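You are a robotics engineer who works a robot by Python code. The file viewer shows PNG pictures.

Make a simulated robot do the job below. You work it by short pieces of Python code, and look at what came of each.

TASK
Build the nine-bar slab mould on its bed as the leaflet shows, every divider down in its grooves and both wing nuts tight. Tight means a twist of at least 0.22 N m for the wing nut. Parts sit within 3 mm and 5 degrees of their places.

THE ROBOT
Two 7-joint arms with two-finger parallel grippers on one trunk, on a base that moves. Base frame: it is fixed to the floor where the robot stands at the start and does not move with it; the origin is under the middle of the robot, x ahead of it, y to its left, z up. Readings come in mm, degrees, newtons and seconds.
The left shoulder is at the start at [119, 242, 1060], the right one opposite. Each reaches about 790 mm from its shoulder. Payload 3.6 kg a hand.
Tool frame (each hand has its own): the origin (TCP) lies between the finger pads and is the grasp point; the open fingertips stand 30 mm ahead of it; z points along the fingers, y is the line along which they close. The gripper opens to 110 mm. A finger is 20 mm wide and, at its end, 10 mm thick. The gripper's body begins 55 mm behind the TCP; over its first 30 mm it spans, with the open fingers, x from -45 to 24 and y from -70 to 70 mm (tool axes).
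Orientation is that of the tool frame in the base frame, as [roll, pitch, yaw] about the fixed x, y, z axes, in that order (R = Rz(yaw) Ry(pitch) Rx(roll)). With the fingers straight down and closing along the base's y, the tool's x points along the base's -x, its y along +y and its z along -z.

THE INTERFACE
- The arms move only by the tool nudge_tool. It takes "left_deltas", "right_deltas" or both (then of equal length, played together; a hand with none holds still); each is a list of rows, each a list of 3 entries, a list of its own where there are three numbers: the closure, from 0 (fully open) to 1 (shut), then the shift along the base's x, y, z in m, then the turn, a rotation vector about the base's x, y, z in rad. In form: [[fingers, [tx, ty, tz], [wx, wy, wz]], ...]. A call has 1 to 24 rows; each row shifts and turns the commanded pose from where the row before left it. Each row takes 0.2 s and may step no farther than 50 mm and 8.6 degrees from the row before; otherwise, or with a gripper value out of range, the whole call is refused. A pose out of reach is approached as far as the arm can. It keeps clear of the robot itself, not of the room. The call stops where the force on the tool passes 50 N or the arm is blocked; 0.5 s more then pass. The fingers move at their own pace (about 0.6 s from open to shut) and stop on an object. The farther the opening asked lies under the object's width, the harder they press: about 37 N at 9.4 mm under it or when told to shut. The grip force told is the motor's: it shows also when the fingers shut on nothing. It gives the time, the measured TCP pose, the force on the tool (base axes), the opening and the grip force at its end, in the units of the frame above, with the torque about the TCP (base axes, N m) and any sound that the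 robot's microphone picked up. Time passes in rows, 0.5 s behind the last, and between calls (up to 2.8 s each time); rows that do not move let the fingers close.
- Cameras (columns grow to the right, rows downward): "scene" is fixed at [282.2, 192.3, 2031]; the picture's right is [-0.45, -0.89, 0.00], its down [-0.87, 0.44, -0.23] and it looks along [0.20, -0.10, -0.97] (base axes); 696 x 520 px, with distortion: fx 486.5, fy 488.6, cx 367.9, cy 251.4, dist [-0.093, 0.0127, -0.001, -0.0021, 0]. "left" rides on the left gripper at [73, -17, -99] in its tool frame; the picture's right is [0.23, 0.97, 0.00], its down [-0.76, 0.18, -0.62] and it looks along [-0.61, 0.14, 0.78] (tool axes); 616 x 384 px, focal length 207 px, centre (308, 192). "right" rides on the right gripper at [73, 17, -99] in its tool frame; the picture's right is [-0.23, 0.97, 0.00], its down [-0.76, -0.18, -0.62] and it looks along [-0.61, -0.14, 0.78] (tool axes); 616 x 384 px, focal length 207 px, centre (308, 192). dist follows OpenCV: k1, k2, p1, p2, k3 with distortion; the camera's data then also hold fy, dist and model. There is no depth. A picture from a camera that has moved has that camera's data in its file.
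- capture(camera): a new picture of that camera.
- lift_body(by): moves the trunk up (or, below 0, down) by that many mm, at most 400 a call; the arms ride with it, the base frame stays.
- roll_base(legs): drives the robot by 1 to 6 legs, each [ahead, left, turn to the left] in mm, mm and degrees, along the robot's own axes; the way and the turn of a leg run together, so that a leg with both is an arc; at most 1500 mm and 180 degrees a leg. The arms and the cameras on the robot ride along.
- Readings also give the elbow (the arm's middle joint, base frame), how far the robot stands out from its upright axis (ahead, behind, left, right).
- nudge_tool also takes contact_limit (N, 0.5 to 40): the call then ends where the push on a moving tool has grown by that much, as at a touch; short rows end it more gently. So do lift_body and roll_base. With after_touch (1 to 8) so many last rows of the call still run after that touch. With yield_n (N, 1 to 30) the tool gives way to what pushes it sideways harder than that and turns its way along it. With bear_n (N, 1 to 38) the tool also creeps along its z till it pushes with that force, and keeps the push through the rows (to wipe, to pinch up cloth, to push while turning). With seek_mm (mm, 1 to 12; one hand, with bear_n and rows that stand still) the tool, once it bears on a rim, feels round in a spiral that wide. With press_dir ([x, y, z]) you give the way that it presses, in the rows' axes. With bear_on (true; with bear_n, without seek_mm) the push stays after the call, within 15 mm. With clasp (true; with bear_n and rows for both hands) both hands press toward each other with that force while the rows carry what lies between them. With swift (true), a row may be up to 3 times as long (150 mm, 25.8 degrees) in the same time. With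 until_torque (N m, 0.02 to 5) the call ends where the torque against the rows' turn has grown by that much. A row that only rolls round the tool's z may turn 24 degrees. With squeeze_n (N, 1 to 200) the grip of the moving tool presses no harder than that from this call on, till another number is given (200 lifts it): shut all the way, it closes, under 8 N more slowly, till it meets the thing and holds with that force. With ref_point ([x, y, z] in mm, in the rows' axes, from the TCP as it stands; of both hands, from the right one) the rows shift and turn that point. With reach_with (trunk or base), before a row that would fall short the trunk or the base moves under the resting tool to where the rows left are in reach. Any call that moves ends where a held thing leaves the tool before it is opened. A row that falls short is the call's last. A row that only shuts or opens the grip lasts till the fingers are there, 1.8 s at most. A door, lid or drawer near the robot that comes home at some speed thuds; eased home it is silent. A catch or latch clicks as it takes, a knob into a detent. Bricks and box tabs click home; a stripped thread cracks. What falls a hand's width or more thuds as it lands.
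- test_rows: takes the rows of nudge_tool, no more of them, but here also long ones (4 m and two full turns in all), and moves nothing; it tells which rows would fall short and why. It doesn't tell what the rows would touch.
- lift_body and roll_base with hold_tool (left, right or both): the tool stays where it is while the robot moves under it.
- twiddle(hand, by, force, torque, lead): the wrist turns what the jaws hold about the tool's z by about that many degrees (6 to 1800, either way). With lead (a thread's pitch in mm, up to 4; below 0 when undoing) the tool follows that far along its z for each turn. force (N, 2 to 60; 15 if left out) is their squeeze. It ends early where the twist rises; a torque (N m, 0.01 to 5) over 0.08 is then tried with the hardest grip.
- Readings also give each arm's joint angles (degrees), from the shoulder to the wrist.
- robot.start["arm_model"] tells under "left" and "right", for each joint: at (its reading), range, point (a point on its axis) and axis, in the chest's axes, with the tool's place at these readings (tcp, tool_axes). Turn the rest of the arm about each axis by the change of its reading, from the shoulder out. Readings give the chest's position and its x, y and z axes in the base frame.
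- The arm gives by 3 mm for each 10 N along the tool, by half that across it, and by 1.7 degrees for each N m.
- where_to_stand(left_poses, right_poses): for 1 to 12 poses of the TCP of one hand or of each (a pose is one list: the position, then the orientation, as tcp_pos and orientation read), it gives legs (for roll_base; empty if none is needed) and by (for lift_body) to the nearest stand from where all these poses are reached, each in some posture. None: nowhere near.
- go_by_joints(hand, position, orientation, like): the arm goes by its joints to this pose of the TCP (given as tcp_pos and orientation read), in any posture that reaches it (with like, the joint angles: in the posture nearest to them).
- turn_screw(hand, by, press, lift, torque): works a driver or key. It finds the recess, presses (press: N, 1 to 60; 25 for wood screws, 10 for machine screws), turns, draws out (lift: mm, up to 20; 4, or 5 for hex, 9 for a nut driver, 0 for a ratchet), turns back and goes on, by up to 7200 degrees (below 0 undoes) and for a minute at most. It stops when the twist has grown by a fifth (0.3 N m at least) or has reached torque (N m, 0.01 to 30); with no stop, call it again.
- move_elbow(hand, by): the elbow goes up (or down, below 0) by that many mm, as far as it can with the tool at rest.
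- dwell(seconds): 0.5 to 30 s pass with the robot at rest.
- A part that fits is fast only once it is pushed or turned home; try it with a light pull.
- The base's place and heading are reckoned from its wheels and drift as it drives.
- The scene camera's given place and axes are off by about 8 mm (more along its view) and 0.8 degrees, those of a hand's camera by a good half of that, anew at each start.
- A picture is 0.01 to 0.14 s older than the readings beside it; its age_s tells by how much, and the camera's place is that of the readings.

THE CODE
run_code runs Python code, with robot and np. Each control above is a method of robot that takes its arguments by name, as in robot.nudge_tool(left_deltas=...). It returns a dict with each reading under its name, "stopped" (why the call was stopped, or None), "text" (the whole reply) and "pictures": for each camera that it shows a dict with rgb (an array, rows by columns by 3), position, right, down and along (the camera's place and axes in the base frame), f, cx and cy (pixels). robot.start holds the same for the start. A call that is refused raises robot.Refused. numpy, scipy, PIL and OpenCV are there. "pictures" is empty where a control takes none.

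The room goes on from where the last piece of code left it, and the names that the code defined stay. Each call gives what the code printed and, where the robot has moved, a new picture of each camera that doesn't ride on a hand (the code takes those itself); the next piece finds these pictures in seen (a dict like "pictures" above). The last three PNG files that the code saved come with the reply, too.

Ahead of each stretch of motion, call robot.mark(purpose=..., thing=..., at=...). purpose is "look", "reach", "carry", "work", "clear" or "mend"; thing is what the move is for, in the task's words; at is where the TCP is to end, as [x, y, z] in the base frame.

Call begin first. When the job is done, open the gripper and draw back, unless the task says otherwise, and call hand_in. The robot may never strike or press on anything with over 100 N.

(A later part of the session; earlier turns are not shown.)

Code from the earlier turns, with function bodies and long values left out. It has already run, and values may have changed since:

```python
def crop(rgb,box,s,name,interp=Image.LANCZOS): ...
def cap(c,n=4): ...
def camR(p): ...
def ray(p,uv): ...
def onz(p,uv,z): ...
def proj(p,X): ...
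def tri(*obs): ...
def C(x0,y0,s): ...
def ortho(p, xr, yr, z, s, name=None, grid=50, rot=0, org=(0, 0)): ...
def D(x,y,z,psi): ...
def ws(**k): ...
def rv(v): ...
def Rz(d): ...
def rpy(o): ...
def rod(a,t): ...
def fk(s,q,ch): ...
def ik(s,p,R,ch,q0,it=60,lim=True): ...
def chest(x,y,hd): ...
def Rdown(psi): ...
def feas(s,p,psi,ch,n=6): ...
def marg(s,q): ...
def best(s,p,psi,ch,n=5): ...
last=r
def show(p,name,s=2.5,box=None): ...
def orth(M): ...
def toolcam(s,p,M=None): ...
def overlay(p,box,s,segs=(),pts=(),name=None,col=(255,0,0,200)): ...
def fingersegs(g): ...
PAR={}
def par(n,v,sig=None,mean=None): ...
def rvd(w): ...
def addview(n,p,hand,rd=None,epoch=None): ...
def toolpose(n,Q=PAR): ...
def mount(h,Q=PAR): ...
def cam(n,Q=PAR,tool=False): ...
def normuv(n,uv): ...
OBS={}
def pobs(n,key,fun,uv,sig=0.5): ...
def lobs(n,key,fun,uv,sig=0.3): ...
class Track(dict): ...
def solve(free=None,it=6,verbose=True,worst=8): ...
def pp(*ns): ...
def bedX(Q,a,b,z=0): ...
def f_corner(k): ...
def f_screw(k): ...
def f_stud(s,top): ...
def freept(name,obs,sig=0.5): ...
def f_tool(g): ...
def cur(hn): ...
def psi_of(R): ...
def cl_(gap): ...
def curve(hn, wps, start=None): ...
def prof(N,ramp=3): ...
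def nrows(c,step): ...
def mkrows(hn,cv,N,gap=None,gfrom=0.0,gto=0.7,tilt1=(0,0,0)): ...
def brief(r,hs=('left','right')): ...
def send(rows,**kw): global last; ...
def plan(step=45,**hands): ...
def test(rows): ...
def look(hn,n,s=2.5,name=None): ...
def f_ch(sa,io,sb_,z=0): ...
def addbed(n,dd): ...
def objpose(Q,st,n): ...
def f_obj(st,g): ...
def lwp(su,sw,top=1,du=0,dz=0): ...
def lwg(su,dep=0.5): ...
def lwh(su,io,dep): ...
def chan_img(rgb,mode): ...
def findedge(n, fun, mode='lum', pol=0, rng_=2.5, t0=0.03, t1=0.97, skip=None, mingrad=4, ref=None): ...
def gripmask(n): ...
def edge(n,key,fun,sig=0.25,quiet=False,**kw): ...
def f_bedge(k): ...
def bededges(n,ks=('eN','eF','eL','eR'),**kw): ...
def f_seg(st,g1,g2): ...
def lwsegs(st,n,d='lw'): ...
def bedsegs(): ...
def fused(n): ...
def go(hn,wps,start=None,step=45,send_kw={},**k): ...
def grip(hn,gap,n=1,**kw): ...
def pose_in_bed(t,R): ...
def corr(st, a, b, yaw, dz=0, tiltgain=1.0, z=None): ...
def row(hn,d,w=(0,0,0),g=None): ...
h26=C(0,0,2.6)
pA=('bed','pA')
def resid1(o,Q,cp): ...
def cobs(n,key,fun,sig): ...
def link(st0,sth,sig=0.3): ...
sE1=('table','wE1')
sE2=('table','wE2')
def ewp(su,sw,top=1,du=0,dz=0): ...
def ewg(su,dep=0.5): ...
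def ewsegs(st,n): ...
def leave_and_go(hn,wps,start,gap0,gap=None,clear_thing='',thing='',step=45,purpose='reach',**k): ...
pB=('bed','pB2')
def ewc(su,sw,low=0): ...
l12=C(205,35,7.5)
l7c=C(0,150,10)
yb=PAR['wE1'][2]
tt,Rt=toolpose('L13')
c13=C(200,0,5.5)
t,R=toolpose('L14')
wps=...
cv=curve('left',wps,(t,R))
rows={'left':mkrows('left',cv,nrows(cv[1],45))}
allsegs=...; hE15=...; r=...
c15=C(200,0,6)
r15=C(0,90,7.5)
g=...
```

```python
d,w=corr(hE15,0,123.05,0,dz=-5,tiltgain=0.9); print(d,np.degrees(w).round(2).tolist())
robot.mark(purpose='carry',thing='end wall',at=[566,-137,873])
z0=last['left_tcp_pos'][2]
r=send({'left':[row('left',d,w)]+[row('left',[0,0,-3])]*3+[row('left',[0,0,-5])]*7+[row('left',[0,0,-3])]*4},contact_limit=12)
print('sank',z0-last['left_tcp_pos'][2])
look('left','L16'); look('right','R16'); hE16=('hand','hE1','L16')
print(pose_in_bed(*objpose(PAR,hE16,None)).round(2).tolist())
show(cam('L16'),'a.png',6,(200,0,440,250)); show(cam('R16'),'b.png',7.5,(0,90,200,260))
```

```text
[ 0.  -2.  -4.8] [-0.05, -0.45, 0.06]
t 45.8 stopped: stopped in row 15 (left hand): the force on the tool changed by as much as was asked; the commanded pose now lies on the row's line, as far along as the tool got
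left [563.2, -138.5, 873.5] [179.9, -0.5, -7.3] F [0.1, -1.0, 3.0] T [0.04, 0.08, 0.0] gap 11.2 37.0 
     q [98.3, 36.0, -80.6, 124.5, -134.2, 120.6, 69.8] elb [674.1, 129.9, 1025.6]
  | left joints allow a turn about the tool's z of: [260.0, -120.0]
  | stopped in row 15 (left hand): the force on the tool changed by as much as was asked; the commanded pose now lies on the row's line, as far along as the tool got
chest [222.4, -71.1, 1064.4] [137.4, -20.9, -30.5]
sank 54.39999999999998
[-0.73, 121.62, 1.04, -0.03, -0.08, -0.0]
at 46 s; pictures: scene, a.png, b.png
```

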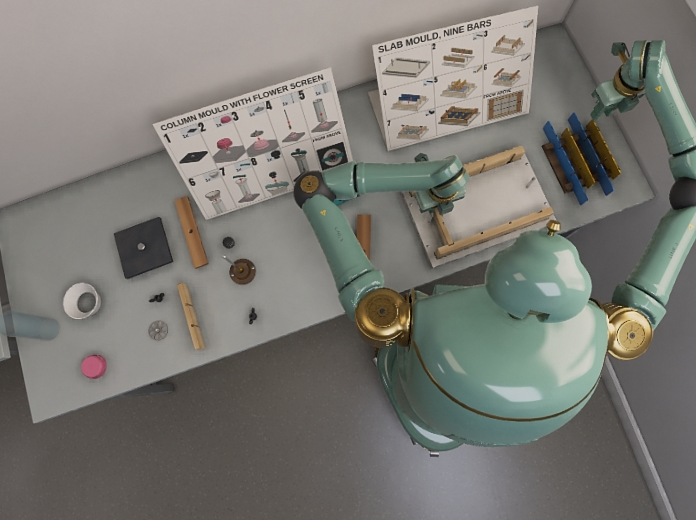

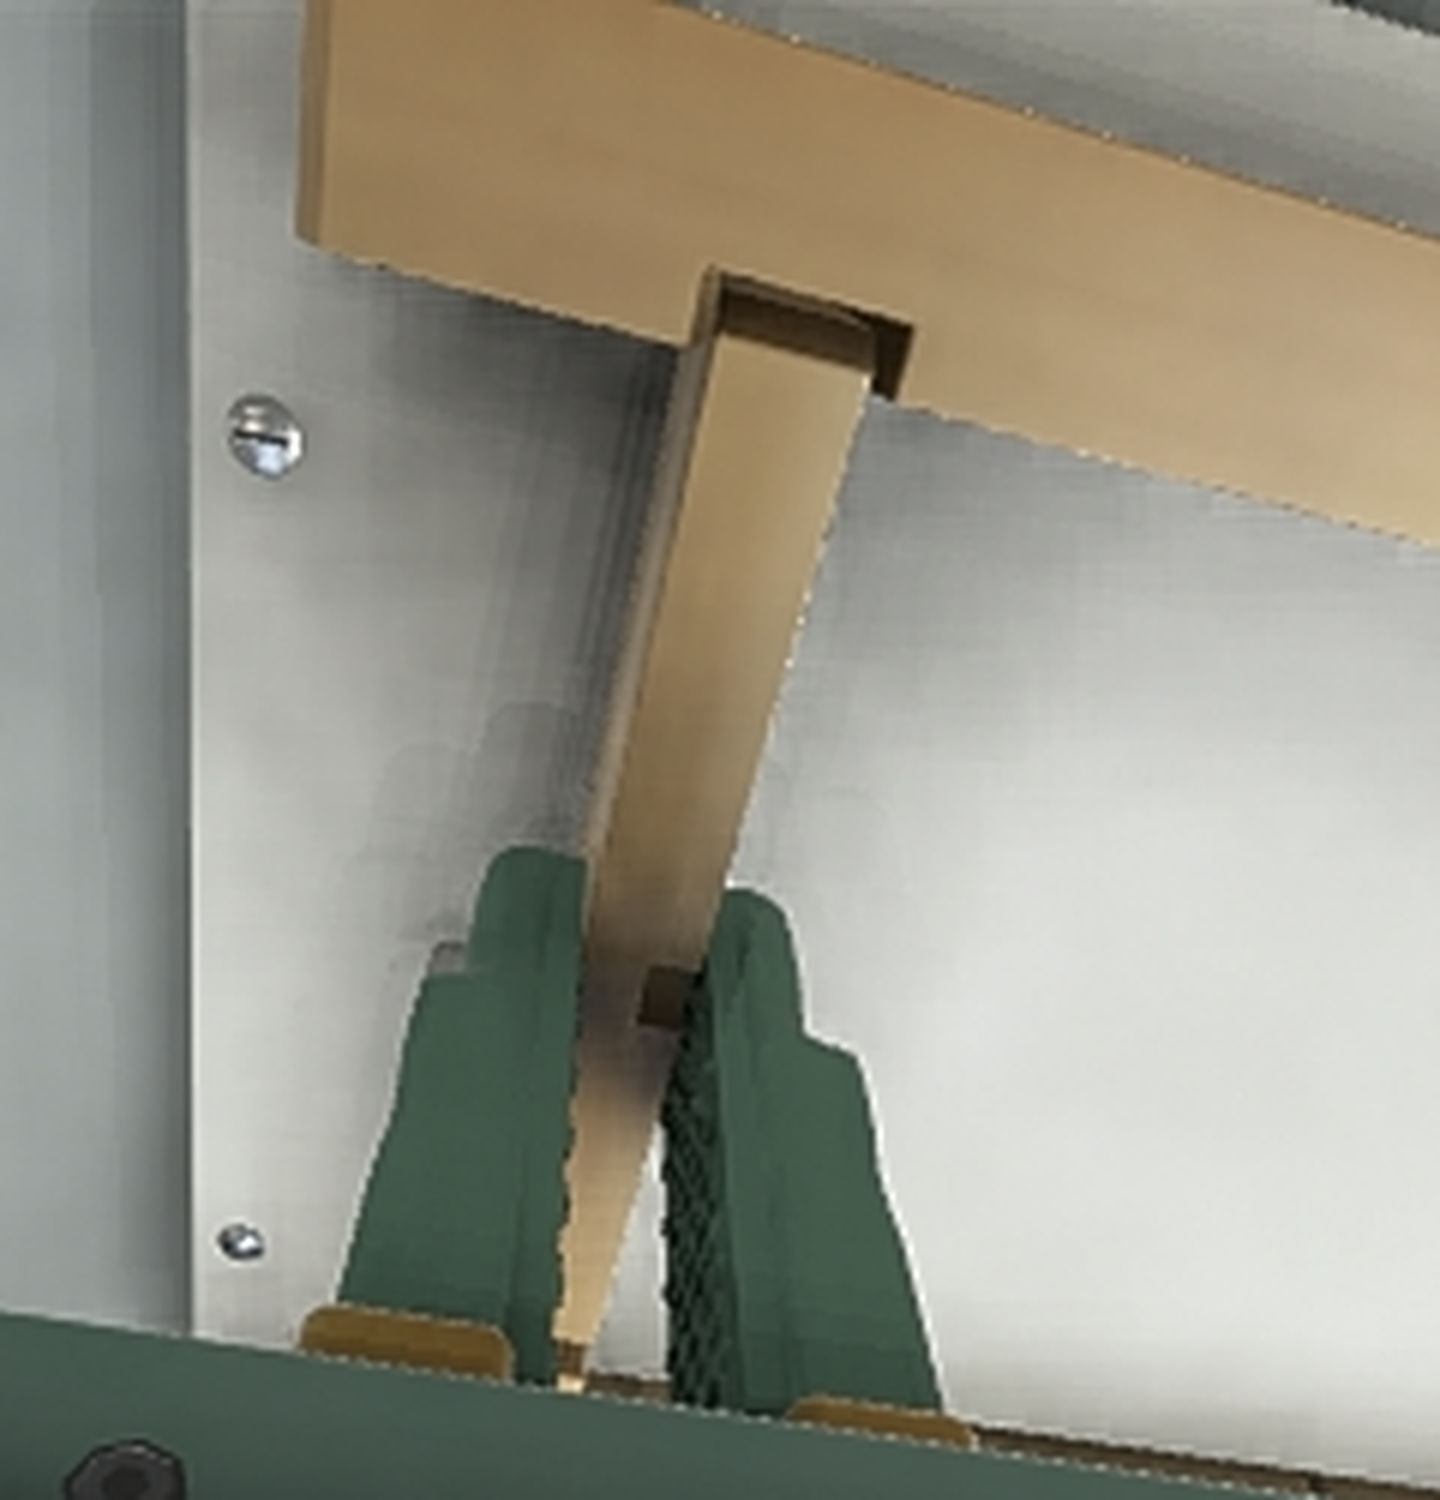

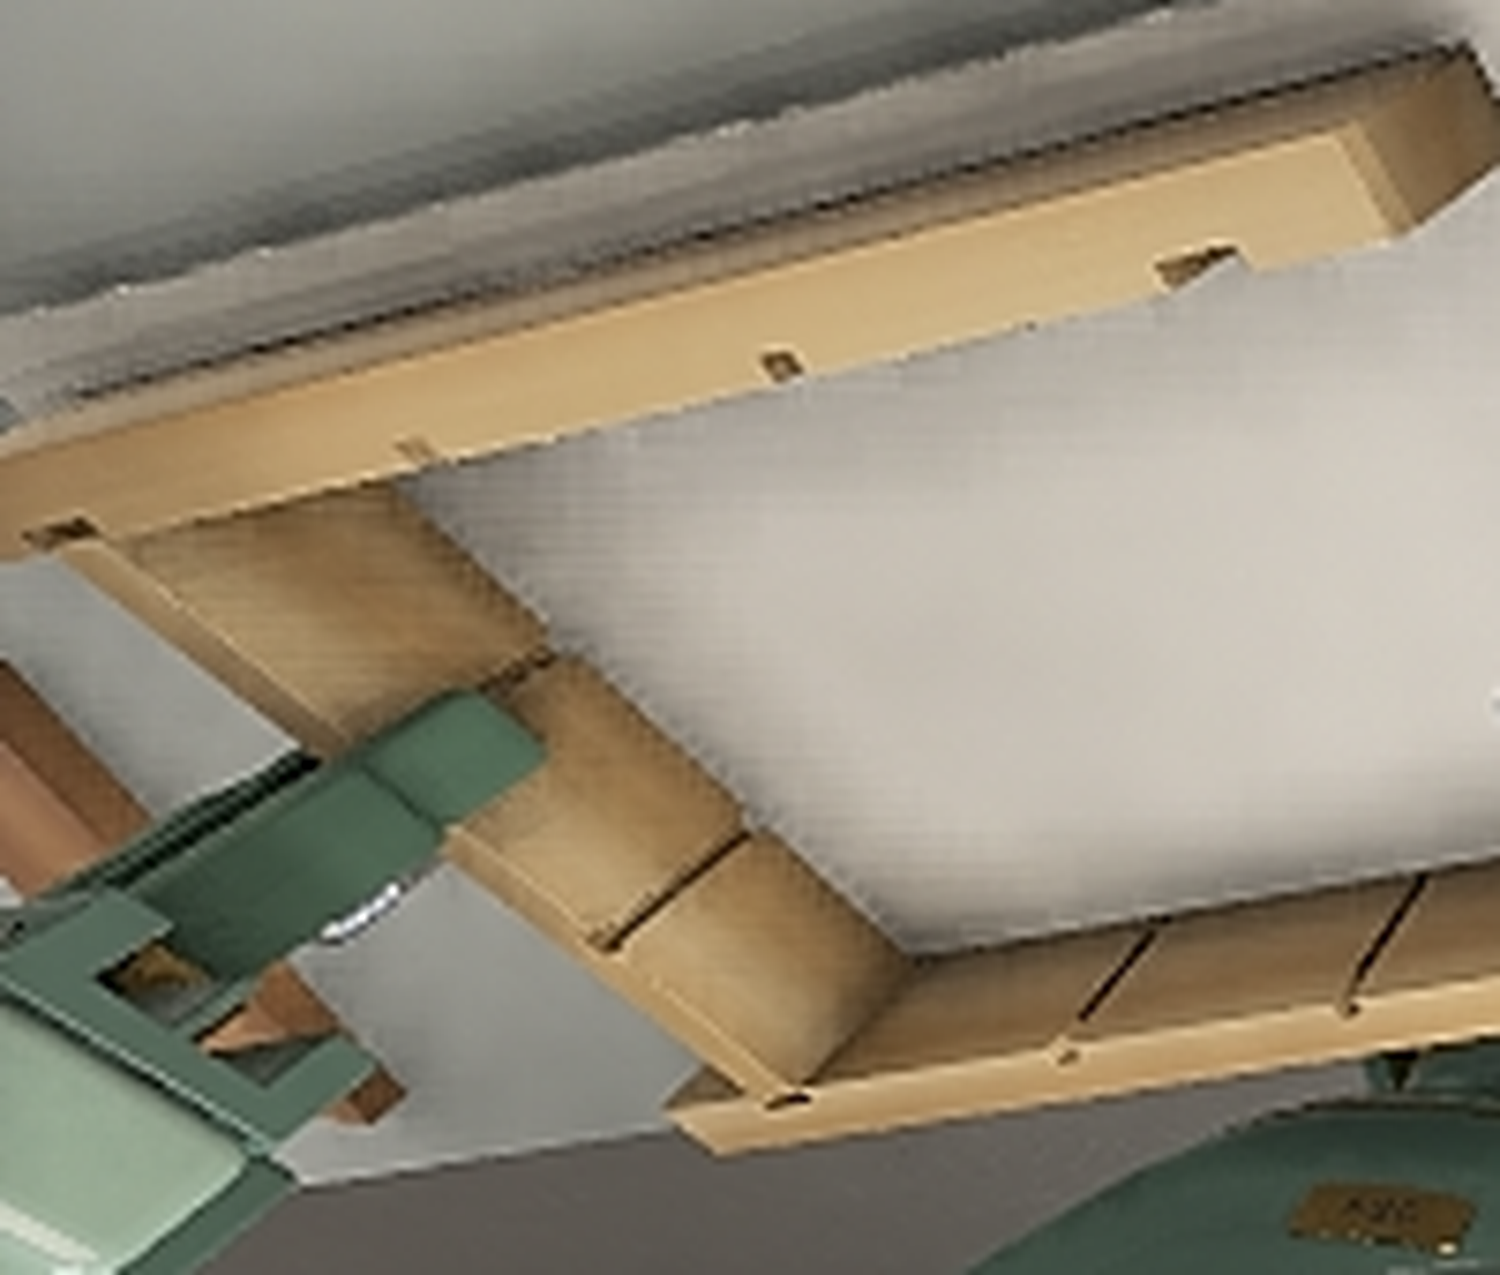

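```python
t0,R0_=toolpose('L16')
ok=leave_and_go('left',[(t0[0],t0[1],915,-7.2),(585,-90,960,5),(620,80,980,50),(580,280,985,105),(550,430,975,150),(566,530,945,171),(570,537,912,172.85)],(t0,R0_),28,clear_thing='end wall',thing='second end wall',step=46)
if ok:
    look('left','L17'); look('right','R17')
    overlay(cam('L17'),(0,0,616,300),2.6,ewsegs(sE2,'L17'),name='a.png'); show(cam('L17'),'b.png',7.5,(250,30,400,235)); show(cam('R17'),'c.png',5.8,(0,60,270,260))
```

```text
27 rows: every row is in reach
t 46.4 stopped: None
left [564.5, -136.3, 873.1] [180.0, -0.5, -7.3] F [-1.0, 0.1, 0.3] T [0.0, 0.0, 0.0] gap 28.3 0.1 
     q [98.2, 36.2, -80.6, 124.7, -134.3, 120.5, 69.8] elb [670.3, 129.5, 1027.4]
  | left joints allow a turn about the tool's z of: [260.0, -120.0]
chest [222.6, -71.3, 1064.4] [137.4, -20.9, -30.5]
t 52.3 stopped: None
left [569.5, 537.8, 912.1] [-179.7, 0.0, 172.9] F [-0.3, 0.1, 0.5] T [-0.02, 0.01, -0.01] gap 28.3 0.1 
     q [112.5, 136.1, -81.4, 90.5, -140.9, 129.5, 110.7] elb [304.2, 434.1, 1039.3]
  | left joints allow a turn about the tool's z of: [300.0, -70.0]
chest [221.8, -71.9, 1063.2] [137.4, -20.9, -30.5]
at 52 s; pictures: scene, a.png, b.png, c.png
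```

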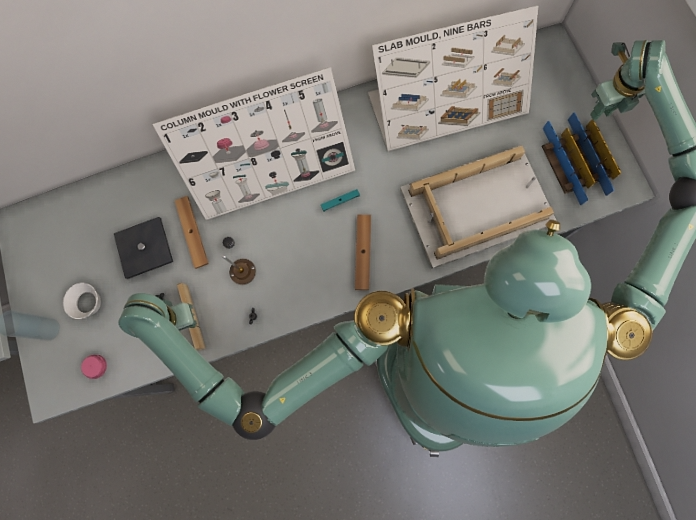

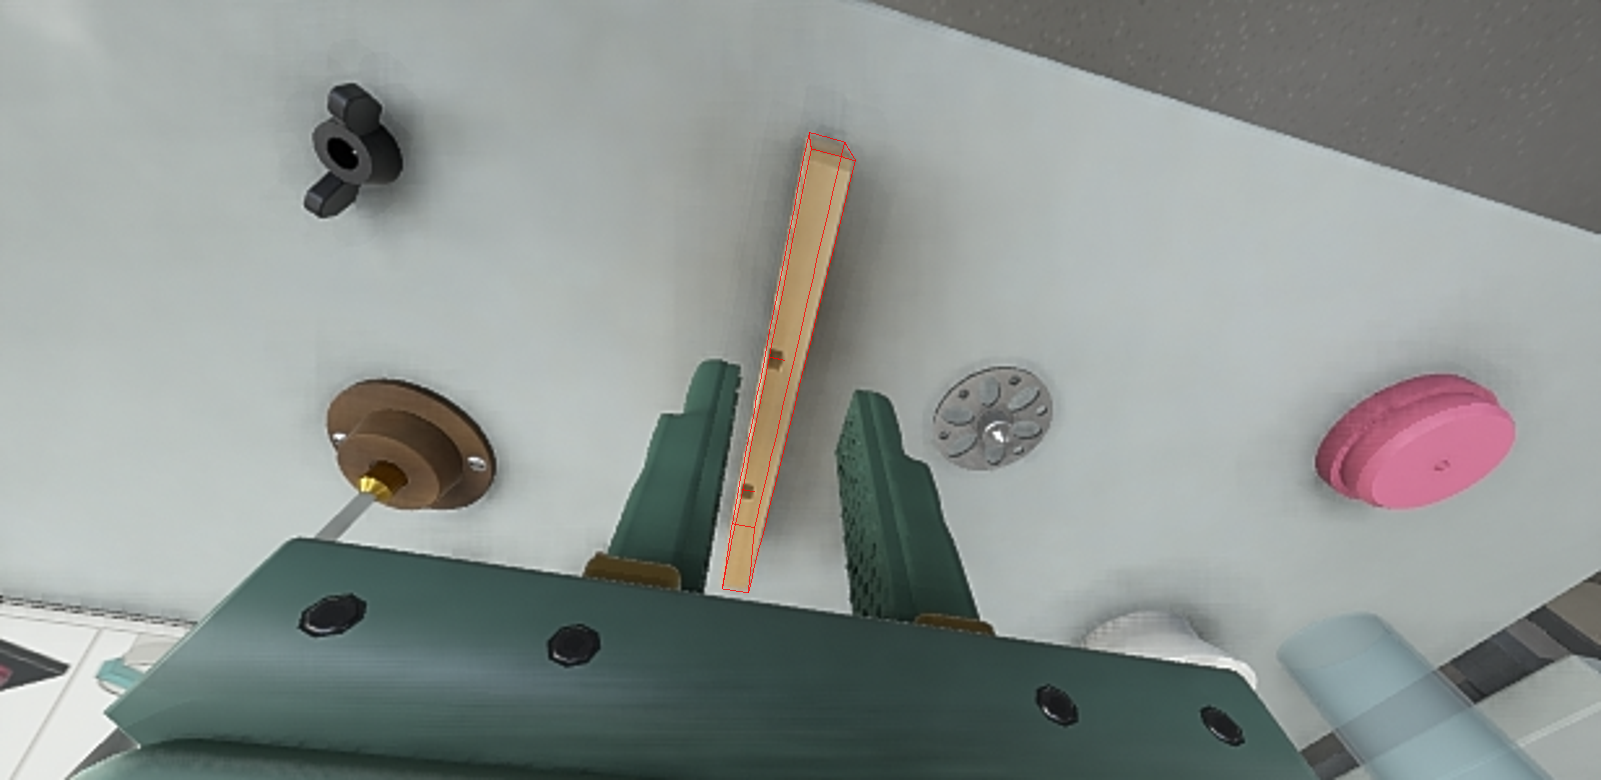

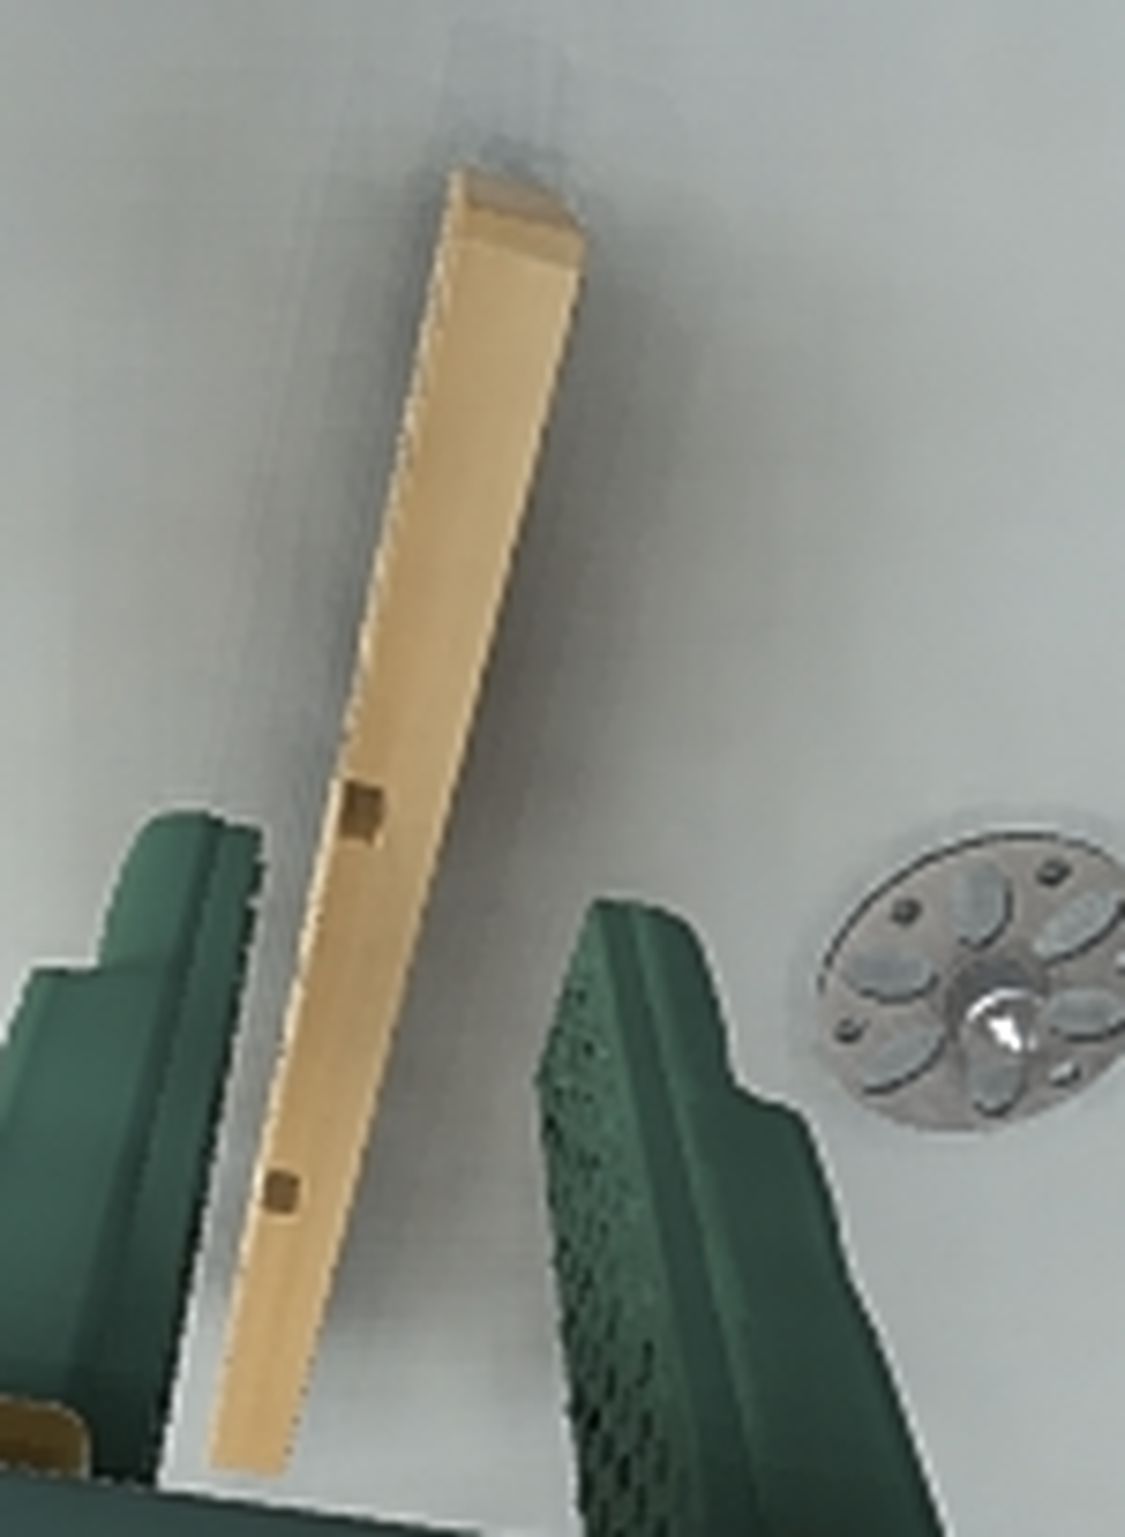

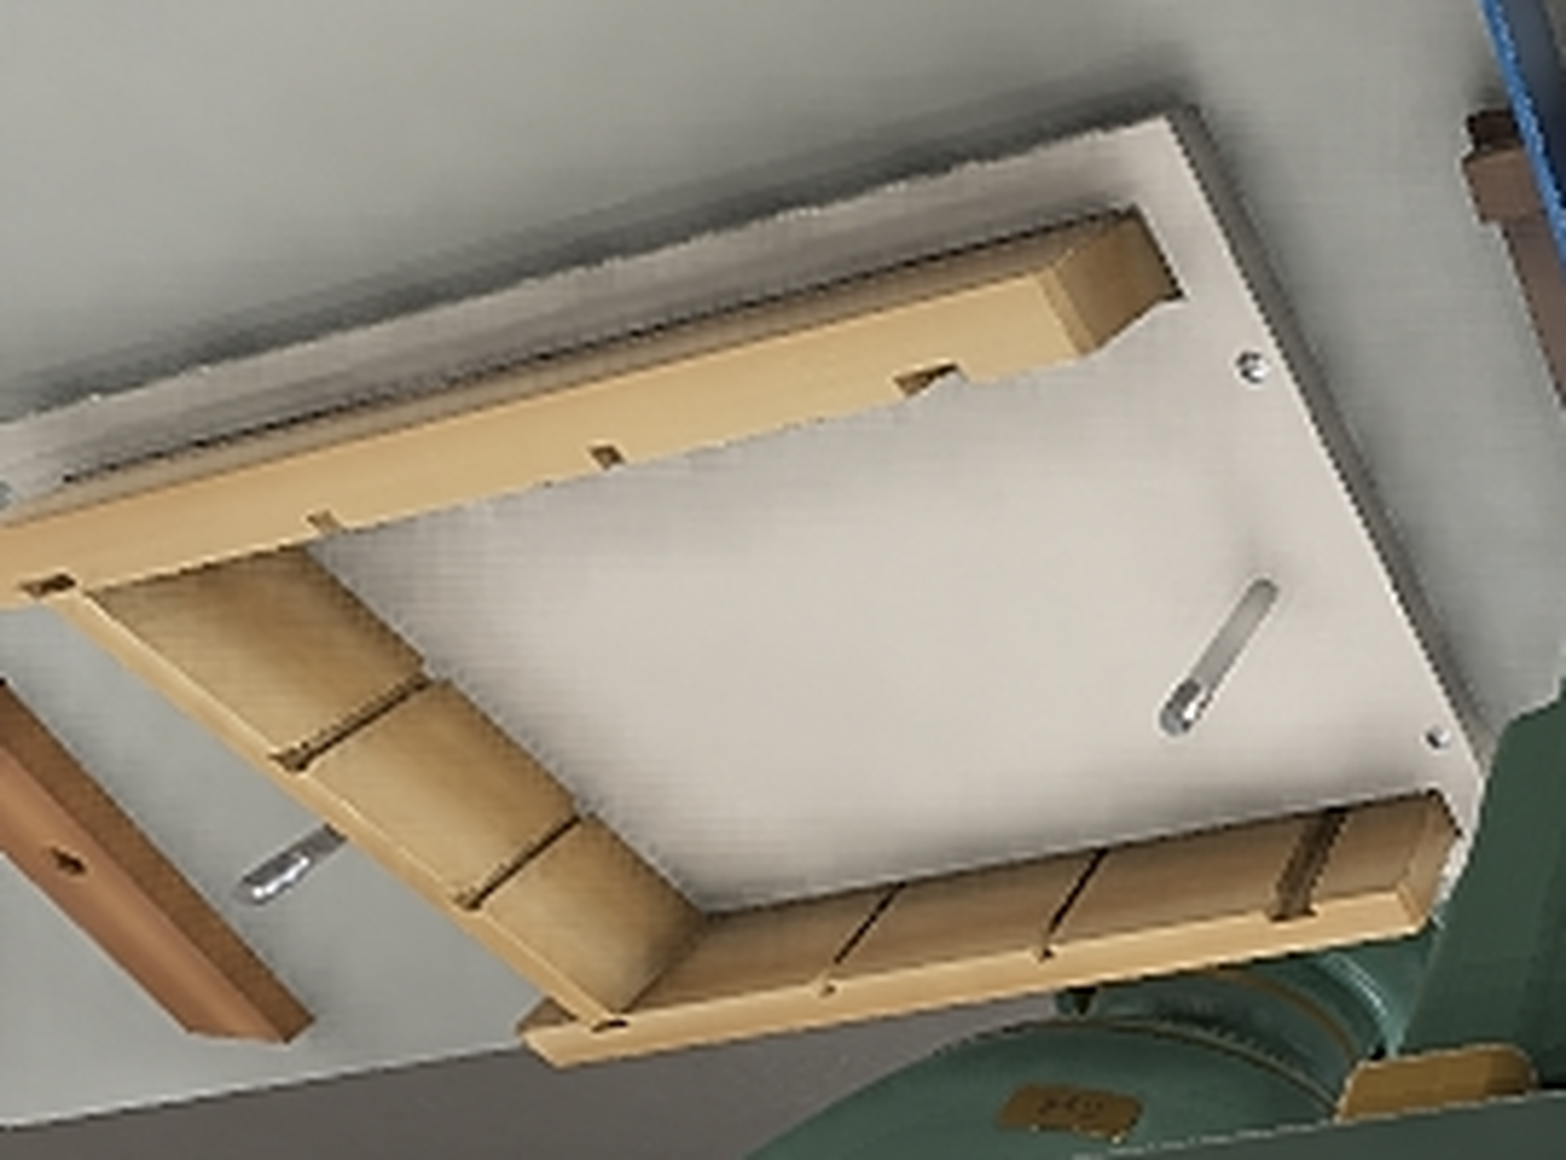

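```python
l17=C(250,30,7.5)
for key,g,uv,sg in [('g1',ewg(-1),(362,812),.4),('g2',ewg(1),(279,1192),.4),('c1',ewc(-1,1),(581,271),.6),('c3',ewc(-1,1,1),(587,238),.7),('c5',ewc(1,-1),(207,1464),.6),('c6',ewc(1,1),(286,1478),.5)]: pobs('L17','E2'+key,f_obj(sE2,g),l17(*uv),sg)
edge('L17','E2o',f_seg(sE2,ewp(-1,1),ewp(1,1)),mode='wood',ref=np.array([0,-1.,0]))
solve(worst=3); pp('wE2','m_left')
t,R=objpose(PAR,sE2,None); g=t+R@[-23,0,0]; g[2]=t[2]+PAR['ew'][2]+8; yb=PAR['wE2'][2]+180; print(g)
robot.mark(purpose='reach',thing='second end wall',at=g.round().tolist())
r=go('left',[(g[0]-1.5,g[1],885,yb),(*g,yb)],start=toolpose('L17'),step=25)
look('left','L18'); 
edge('L18','E2o',f_seg(sE2,ewp(-1,1),ewp(1,1)),mode='wood',ref=np.array([0,-1.,0]),rng_=4)
solve(verbose=False); t,R=objpose(PAR,sE2,None); tt,Rt=toolpose('L18'); print('wall in tool',Rt.T@(t-tt),psi_of(Rt)-psi_of(R))
overlay(cam('L18'),(200,0,420,250),5.5,ewsegs(sE2,'L18'),name='a.png')
if abs((Rt.T@(t-tt))[1])<1.5:
    r=grip('left',0); look('left','L19')
    t,R=toolpose('L19')
    wps=[(t[0],t[1],t[2]+35,172.9),(565,520,945,168),(545,420,975,148),(580,270,985,105),(615,60,985,60),(585,-180,975,15),(540,-360,960,-5),(534.6,-380.8,945,-7.15),(534.6,-380.8,928,-7.15)]
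    cv=curve('left',wps,(t,R)); rows={'left':mkrows('left',cv,nrows(cv[1],46))}; r=test(rows)
```

```text
L17 E2o pts 228/228 sd 0.20 off [0.12, 0.33]
n 768 rms z 0.56
   ('L1', 'tip2') [-0.88, -2.09]
   ('L15', 'Ag1') [0.2, 1.43]
   ('L15', 'bR') [-0.92, -1.29]
wE2 [600.92, 533.06, -7.17] +- [0.26, 0.26, 0.1]
m_left [-3.7, 3.26, 2.13, -0.41, -0.29, 0.37] +- [0.22, 0.14, 0.98, 0.03, 0.05, 0.03]
[578.1 535.9 854.2]
t 53.5 stopped: None
left [578.1, 536.3, 855.0] [-179.8, 0.0, 172.9] F [-1.1, -0.1, 0.0] T [0.01, 0.0, 0.01] gap 28.3 0.0 
     q [118.8, 136.2, -91.7, 90.8, -140.0, 120.3, 116.7] elb [306.4, 431.6, 1013.1]
  | left joints allow a turn about the tool's z of: [300.0, -70.0]
chest [222.6, -70.2, 1065.3] [137.4, -20.9, -30.5]
L18 E2o pts 236/289 sd 0.20 off [-1.74, -1.11]
wall in tool [-23.    0.8  52.8] 180.13706096096547
t 54.0 stopped: None
left [578.5, 535.8, 855.0] [179.8, 0.1, 173.1] F [-0.1, -0.4, 0.9] T [-0.02, 0.05, 0.01] gap 11.2 37.3 
     q [118.9, 136.3, -91.8, 91.3, -140.3, 120.0, 117.2] elb [312.4, 432.9, 1013.8]
  | left joints allow a turn about the tool's z of: [300.0, -70.0]
chest [222.6, -70.3, 1065.3] [137.4, -20.9, -30.5]
29 rows: every row is in reach
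at 54 s; pictures: scene, a.png
```

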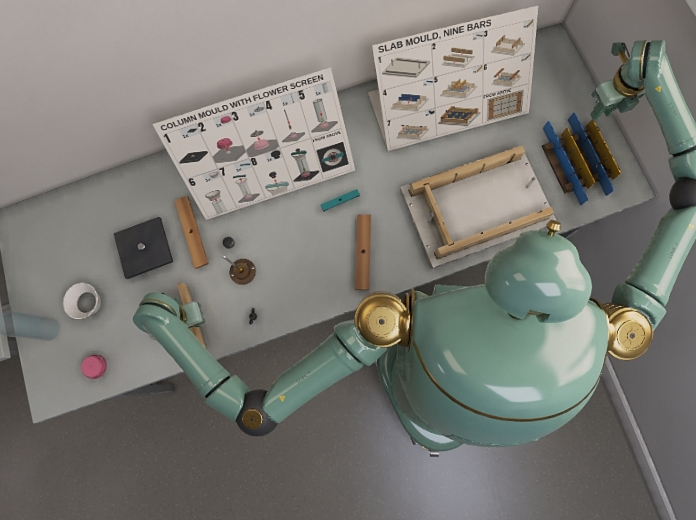

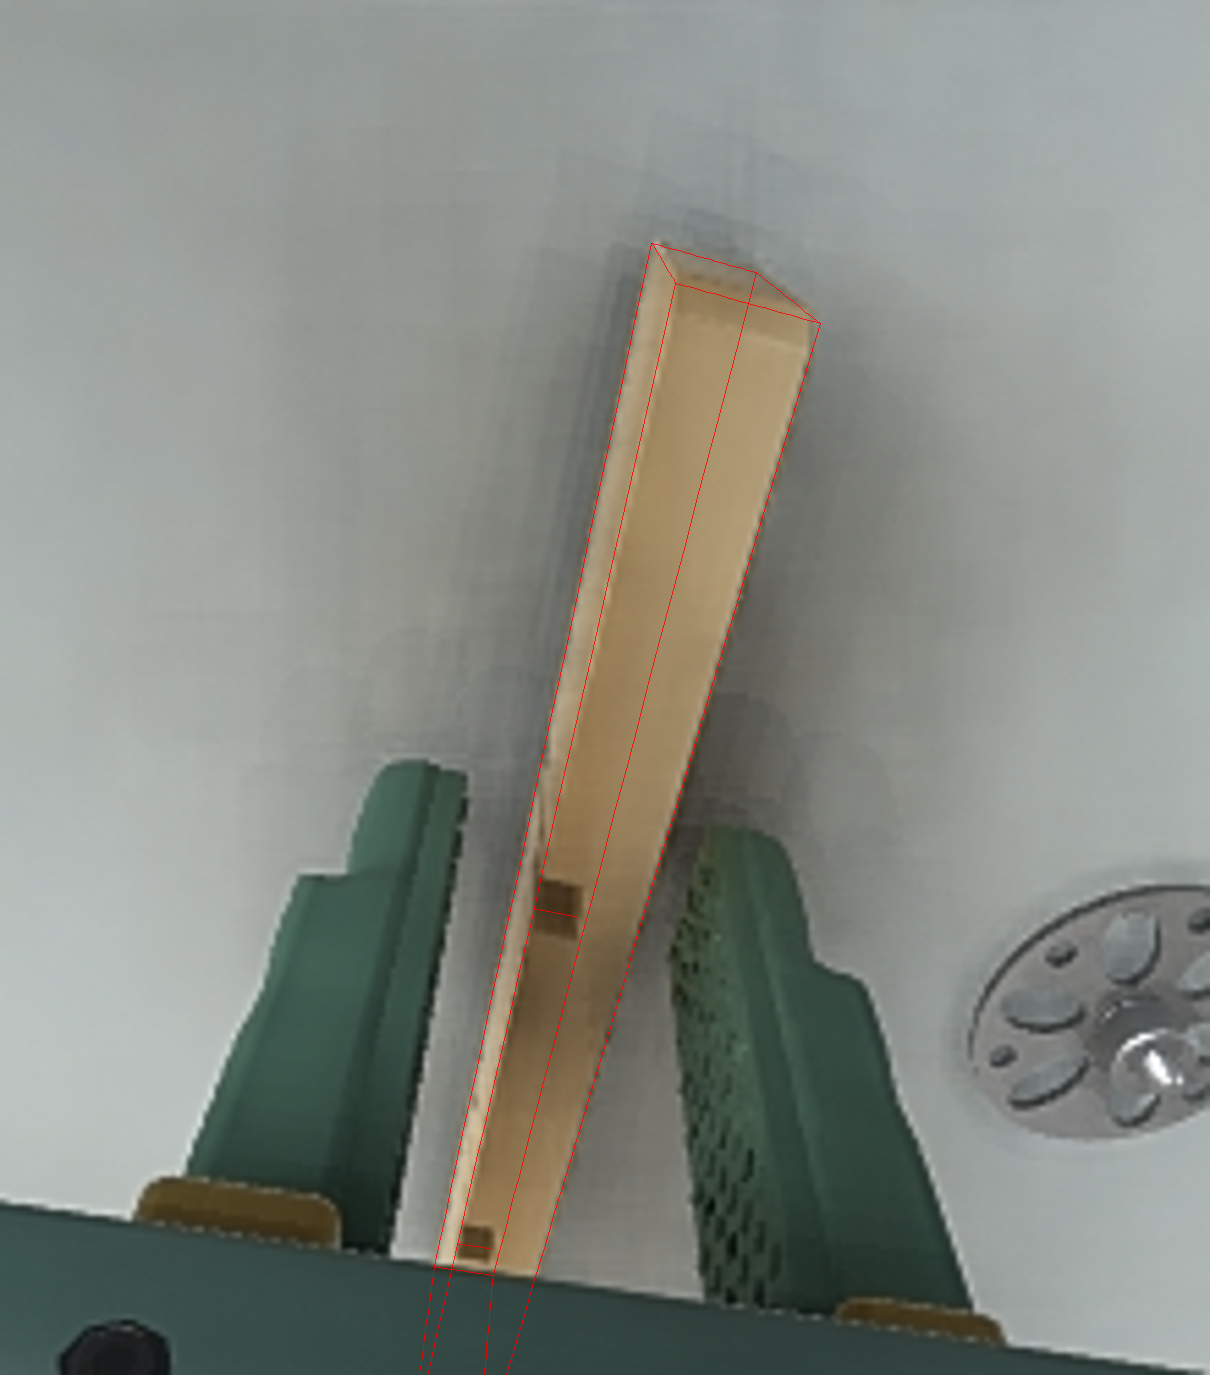

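```python
def boxpts(x,y,z,st=8):
    g=[np.linspace(a,b,max(2,int(abs(b-a)/st)+1)) for a,b in (x,y,z)]; P_=np.stack(np.meshgrid(*g,indexing='ij'),-1).reshape(-1,3)
    return P_[np.any([(P_[:,k]==g[k][0])|(P_[:,k]==g[k][-1]) for k in range(3)],0)]
def handpts(hn,gap):
    sy=-1 if hn=='left' else 1
    th=np.linspace(0,2*np.pi,24); cyl=np.array([[58*np.cos(a),58*np.sin(a),z] for a in th for z in range(-230,-120,12)])
    return np.vstack([boxpts((-10,10),(gap/2,gap/2+10),(5,30)),boxpts((-10,10),(-gap/2-10,-gap/2),(5,30)),boxpts((-12,12),(-gap/2-20,gap/2+20),(-55,5)),boxpts((-45,26),(-74,74),(-125,-55)),boxpts((55,100),(sy*17-24,sy*17+24),(-135,-85)),cyl])
def d_rod(X): return np.hypot(np.hypot(X[:,0]-650,X[:,1]-371),np.maximum(0,X[:,2]-982))-4
Rt_=Rz(-7.1)
def d_leaf(X):
    Y=X@Rt_; o=[]
    for f0,y0,y1 in (('lf2',0,416),('lf1',-416,0)):
        F=Rt_.T@PAR[f0]; z=Y[:,2]-802; dn=((F[0]+0.53*z)-Y[:,0])/np.hypot(1,.53)
        dy=np.maximum(0,np.maximum(F[1]+y0-Y[:,1],Y[:,1]-F[1]-y1)); dz=np.maximum(0,Y[:,2]-1075)
        o.append(np.sqrt(np.maximum(dn,0)**2+dy**2+dz**2))
    return np.min(o,0)
def d_stud(X): return np.min([np.hypot(np.hypot(*(X[:,:2]-bedX(PAR,0,s*142.3)[:2]).T),np.maximum(0,X[:,2]-882))-4 for s in (-1,1)],0)
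def clearance(hn,cv,gap,held=None,tilt1=(0,0,0)):
    Y,c,tilt=cv; pts=handpts(hn,gap)
    if held is not None: pts=np.vstack([pts,boxpts(*held,st=5)])
    res={k:(1e9,None) for k in ('rod','leaf','stud')}
    for i in range(0,len(Y),6):
        s=c[i]/c[-1]; X=pts@(Rdown(Y[i,3])@rv(tilt*(1-s)+np.radians(tilt1)*s)).T+Y[i,:3]
        for k,f in (('rod',d_rod),('leaf',d_leaf),('stud',d_stud)):
            d=f(X).min()
            if d<res[k][0]: res[k]=(d,Y[i].round().tolist())
    print({k:(round(v[0]),v[1]) for k,v in res.items()})
heldE=((-109,63),(-6,6),(8,54))
clearance('left',cv,12,heldE)
wps=[(t[0],t[1],t[2]+35,172.9),(565,525,945,158),(540,430,990,120),(570,280,995,85),(615,60,985,50),(585,-180,975,12),(540,-360,960,-5),(534.6,-380.8,945,-7.15),(534.6,-380.8,928,-7.15)]
cv=curve('left',wps,(t,R)); clearance('left',cv,12,heldE); rows={'left':mkrows('left',cv,nrows(cv[1],46))}; r=test(rows)
```

```text
{'rod': (5, [545.0, 424.0, 975.0, 149.0]), 'leaf': (153, [606.0, -52.0, 982.0, 37.0]), 'stud': (10, [535.0, -381.0, 939.0, -7.0])}
{'rod': (30, [543.0, 463.0, 984.0, 131.0]), 'leaf': (149, [608.0, -36.0, 981.0, 34.0]), 'stud': (10, [535.0, -381.0, 939.0, -7.0])}
30 rows: every row is in reach
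at 54 s; pictures: scene
```

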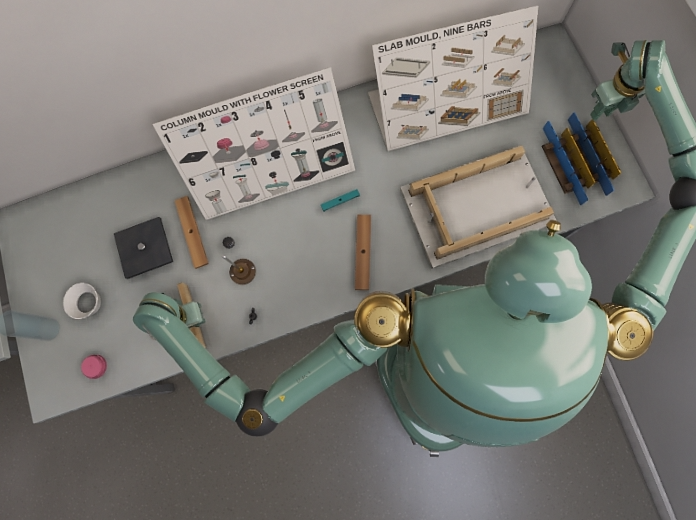

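```python
wps=[(t[0],t[1],t[2]+35,172.9),(560,528,948,157),(525,435,1000,118),(565,280,1000,85),(615,60,985,50),(585,-180,975,12),(540,-360,960,-5),(534.6,-380.8,945,-7.15),(534.6,-380.8,928,-7.15)]
cv=curve('left',wps,(t,R)); clearance('left',cv,12,heldE); rows={'left':mkrows('left',cv,nrows(cv[1],46))}; r=test(rows)
if 'every row' in r['text']:
    robot.mark(purpose='carry',thing='second end wall',at=[535,-381,928])
    r=send(rows)
    look('left','L20'); look('right','R20')
    par('hE2',[-23,0,53,180,0,0],[3,0.3,3,0.3,0.3,0.6]); hE20=('hand','hE2','L20'); link(sE2,('hand','hE2','L19'))
    par('pA3',[-89.9,0,-5,90,0,0],[0.5,0.7,0.2,0.15,0.05,0.6]); par('pB3',[89.9,0,-5,-90,0,0],[0.5,0.7,0.2,0.15,0.05,0.6]); par('pE1',[0,123,0,0,0,0],[0.7,0.7,0.3,0.4,0.6,0.1])
    pA=('bed','pA3'); pB=('bed','pB3'); pE1=('bed','pE1')
    def allsegs(n): return lwsegs(pA,n)+lwsegs(pB,n)+ewsegs(pE1,n)
    overlay(cam('L20'),(0,0,616,300),2.6,ewsegs(hE20,'L20')+allsegs('L20'),name='a.png'); overlay(cam('R20'),(60,60,290,260),6.5,ewsegs(hE20,'R20')+allsegs('R20'),name='b.png'); show(cam('L20'),'c.png',6,(200,0,440,250))
    print(pose_in_bed(*objpose(PAR,hE20,None)).round(2).tolist())
```

```text
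{'rod': (46, [531.0, 474.0, 993.0, 131.0]), 'leaf': (149, [608.0, -35.0, 981.0, 34.0]), 'stud': (10, [535.0, -381.0, 939.0, -7.0])}
30 rows: every row is in reach
t 61.0 stopped: None
left [534.9, -380.8, 928.3] [-179.9, -0.1, -7.6] F [0.4, 0.0, -1.5] T [0.01, -0.03, 0.01] gap 11.2 37.1 
     q [108.5, -10.0, -82.0, 63.9, -132.7, 121.3, 55.4] elb [579.2, -97.4, 1080.9]
  | left joints allow a turn about the tool's z of: [230.0, -130.0]
chest [220.6, -70.8, 1066.6] [137.4, -20.9, -30.5]
[0.28, -122.11, 55.53, 179.65, 0.14, -0.03]
at 61 s; pictures: scene, a.png, b.png, c.png
```

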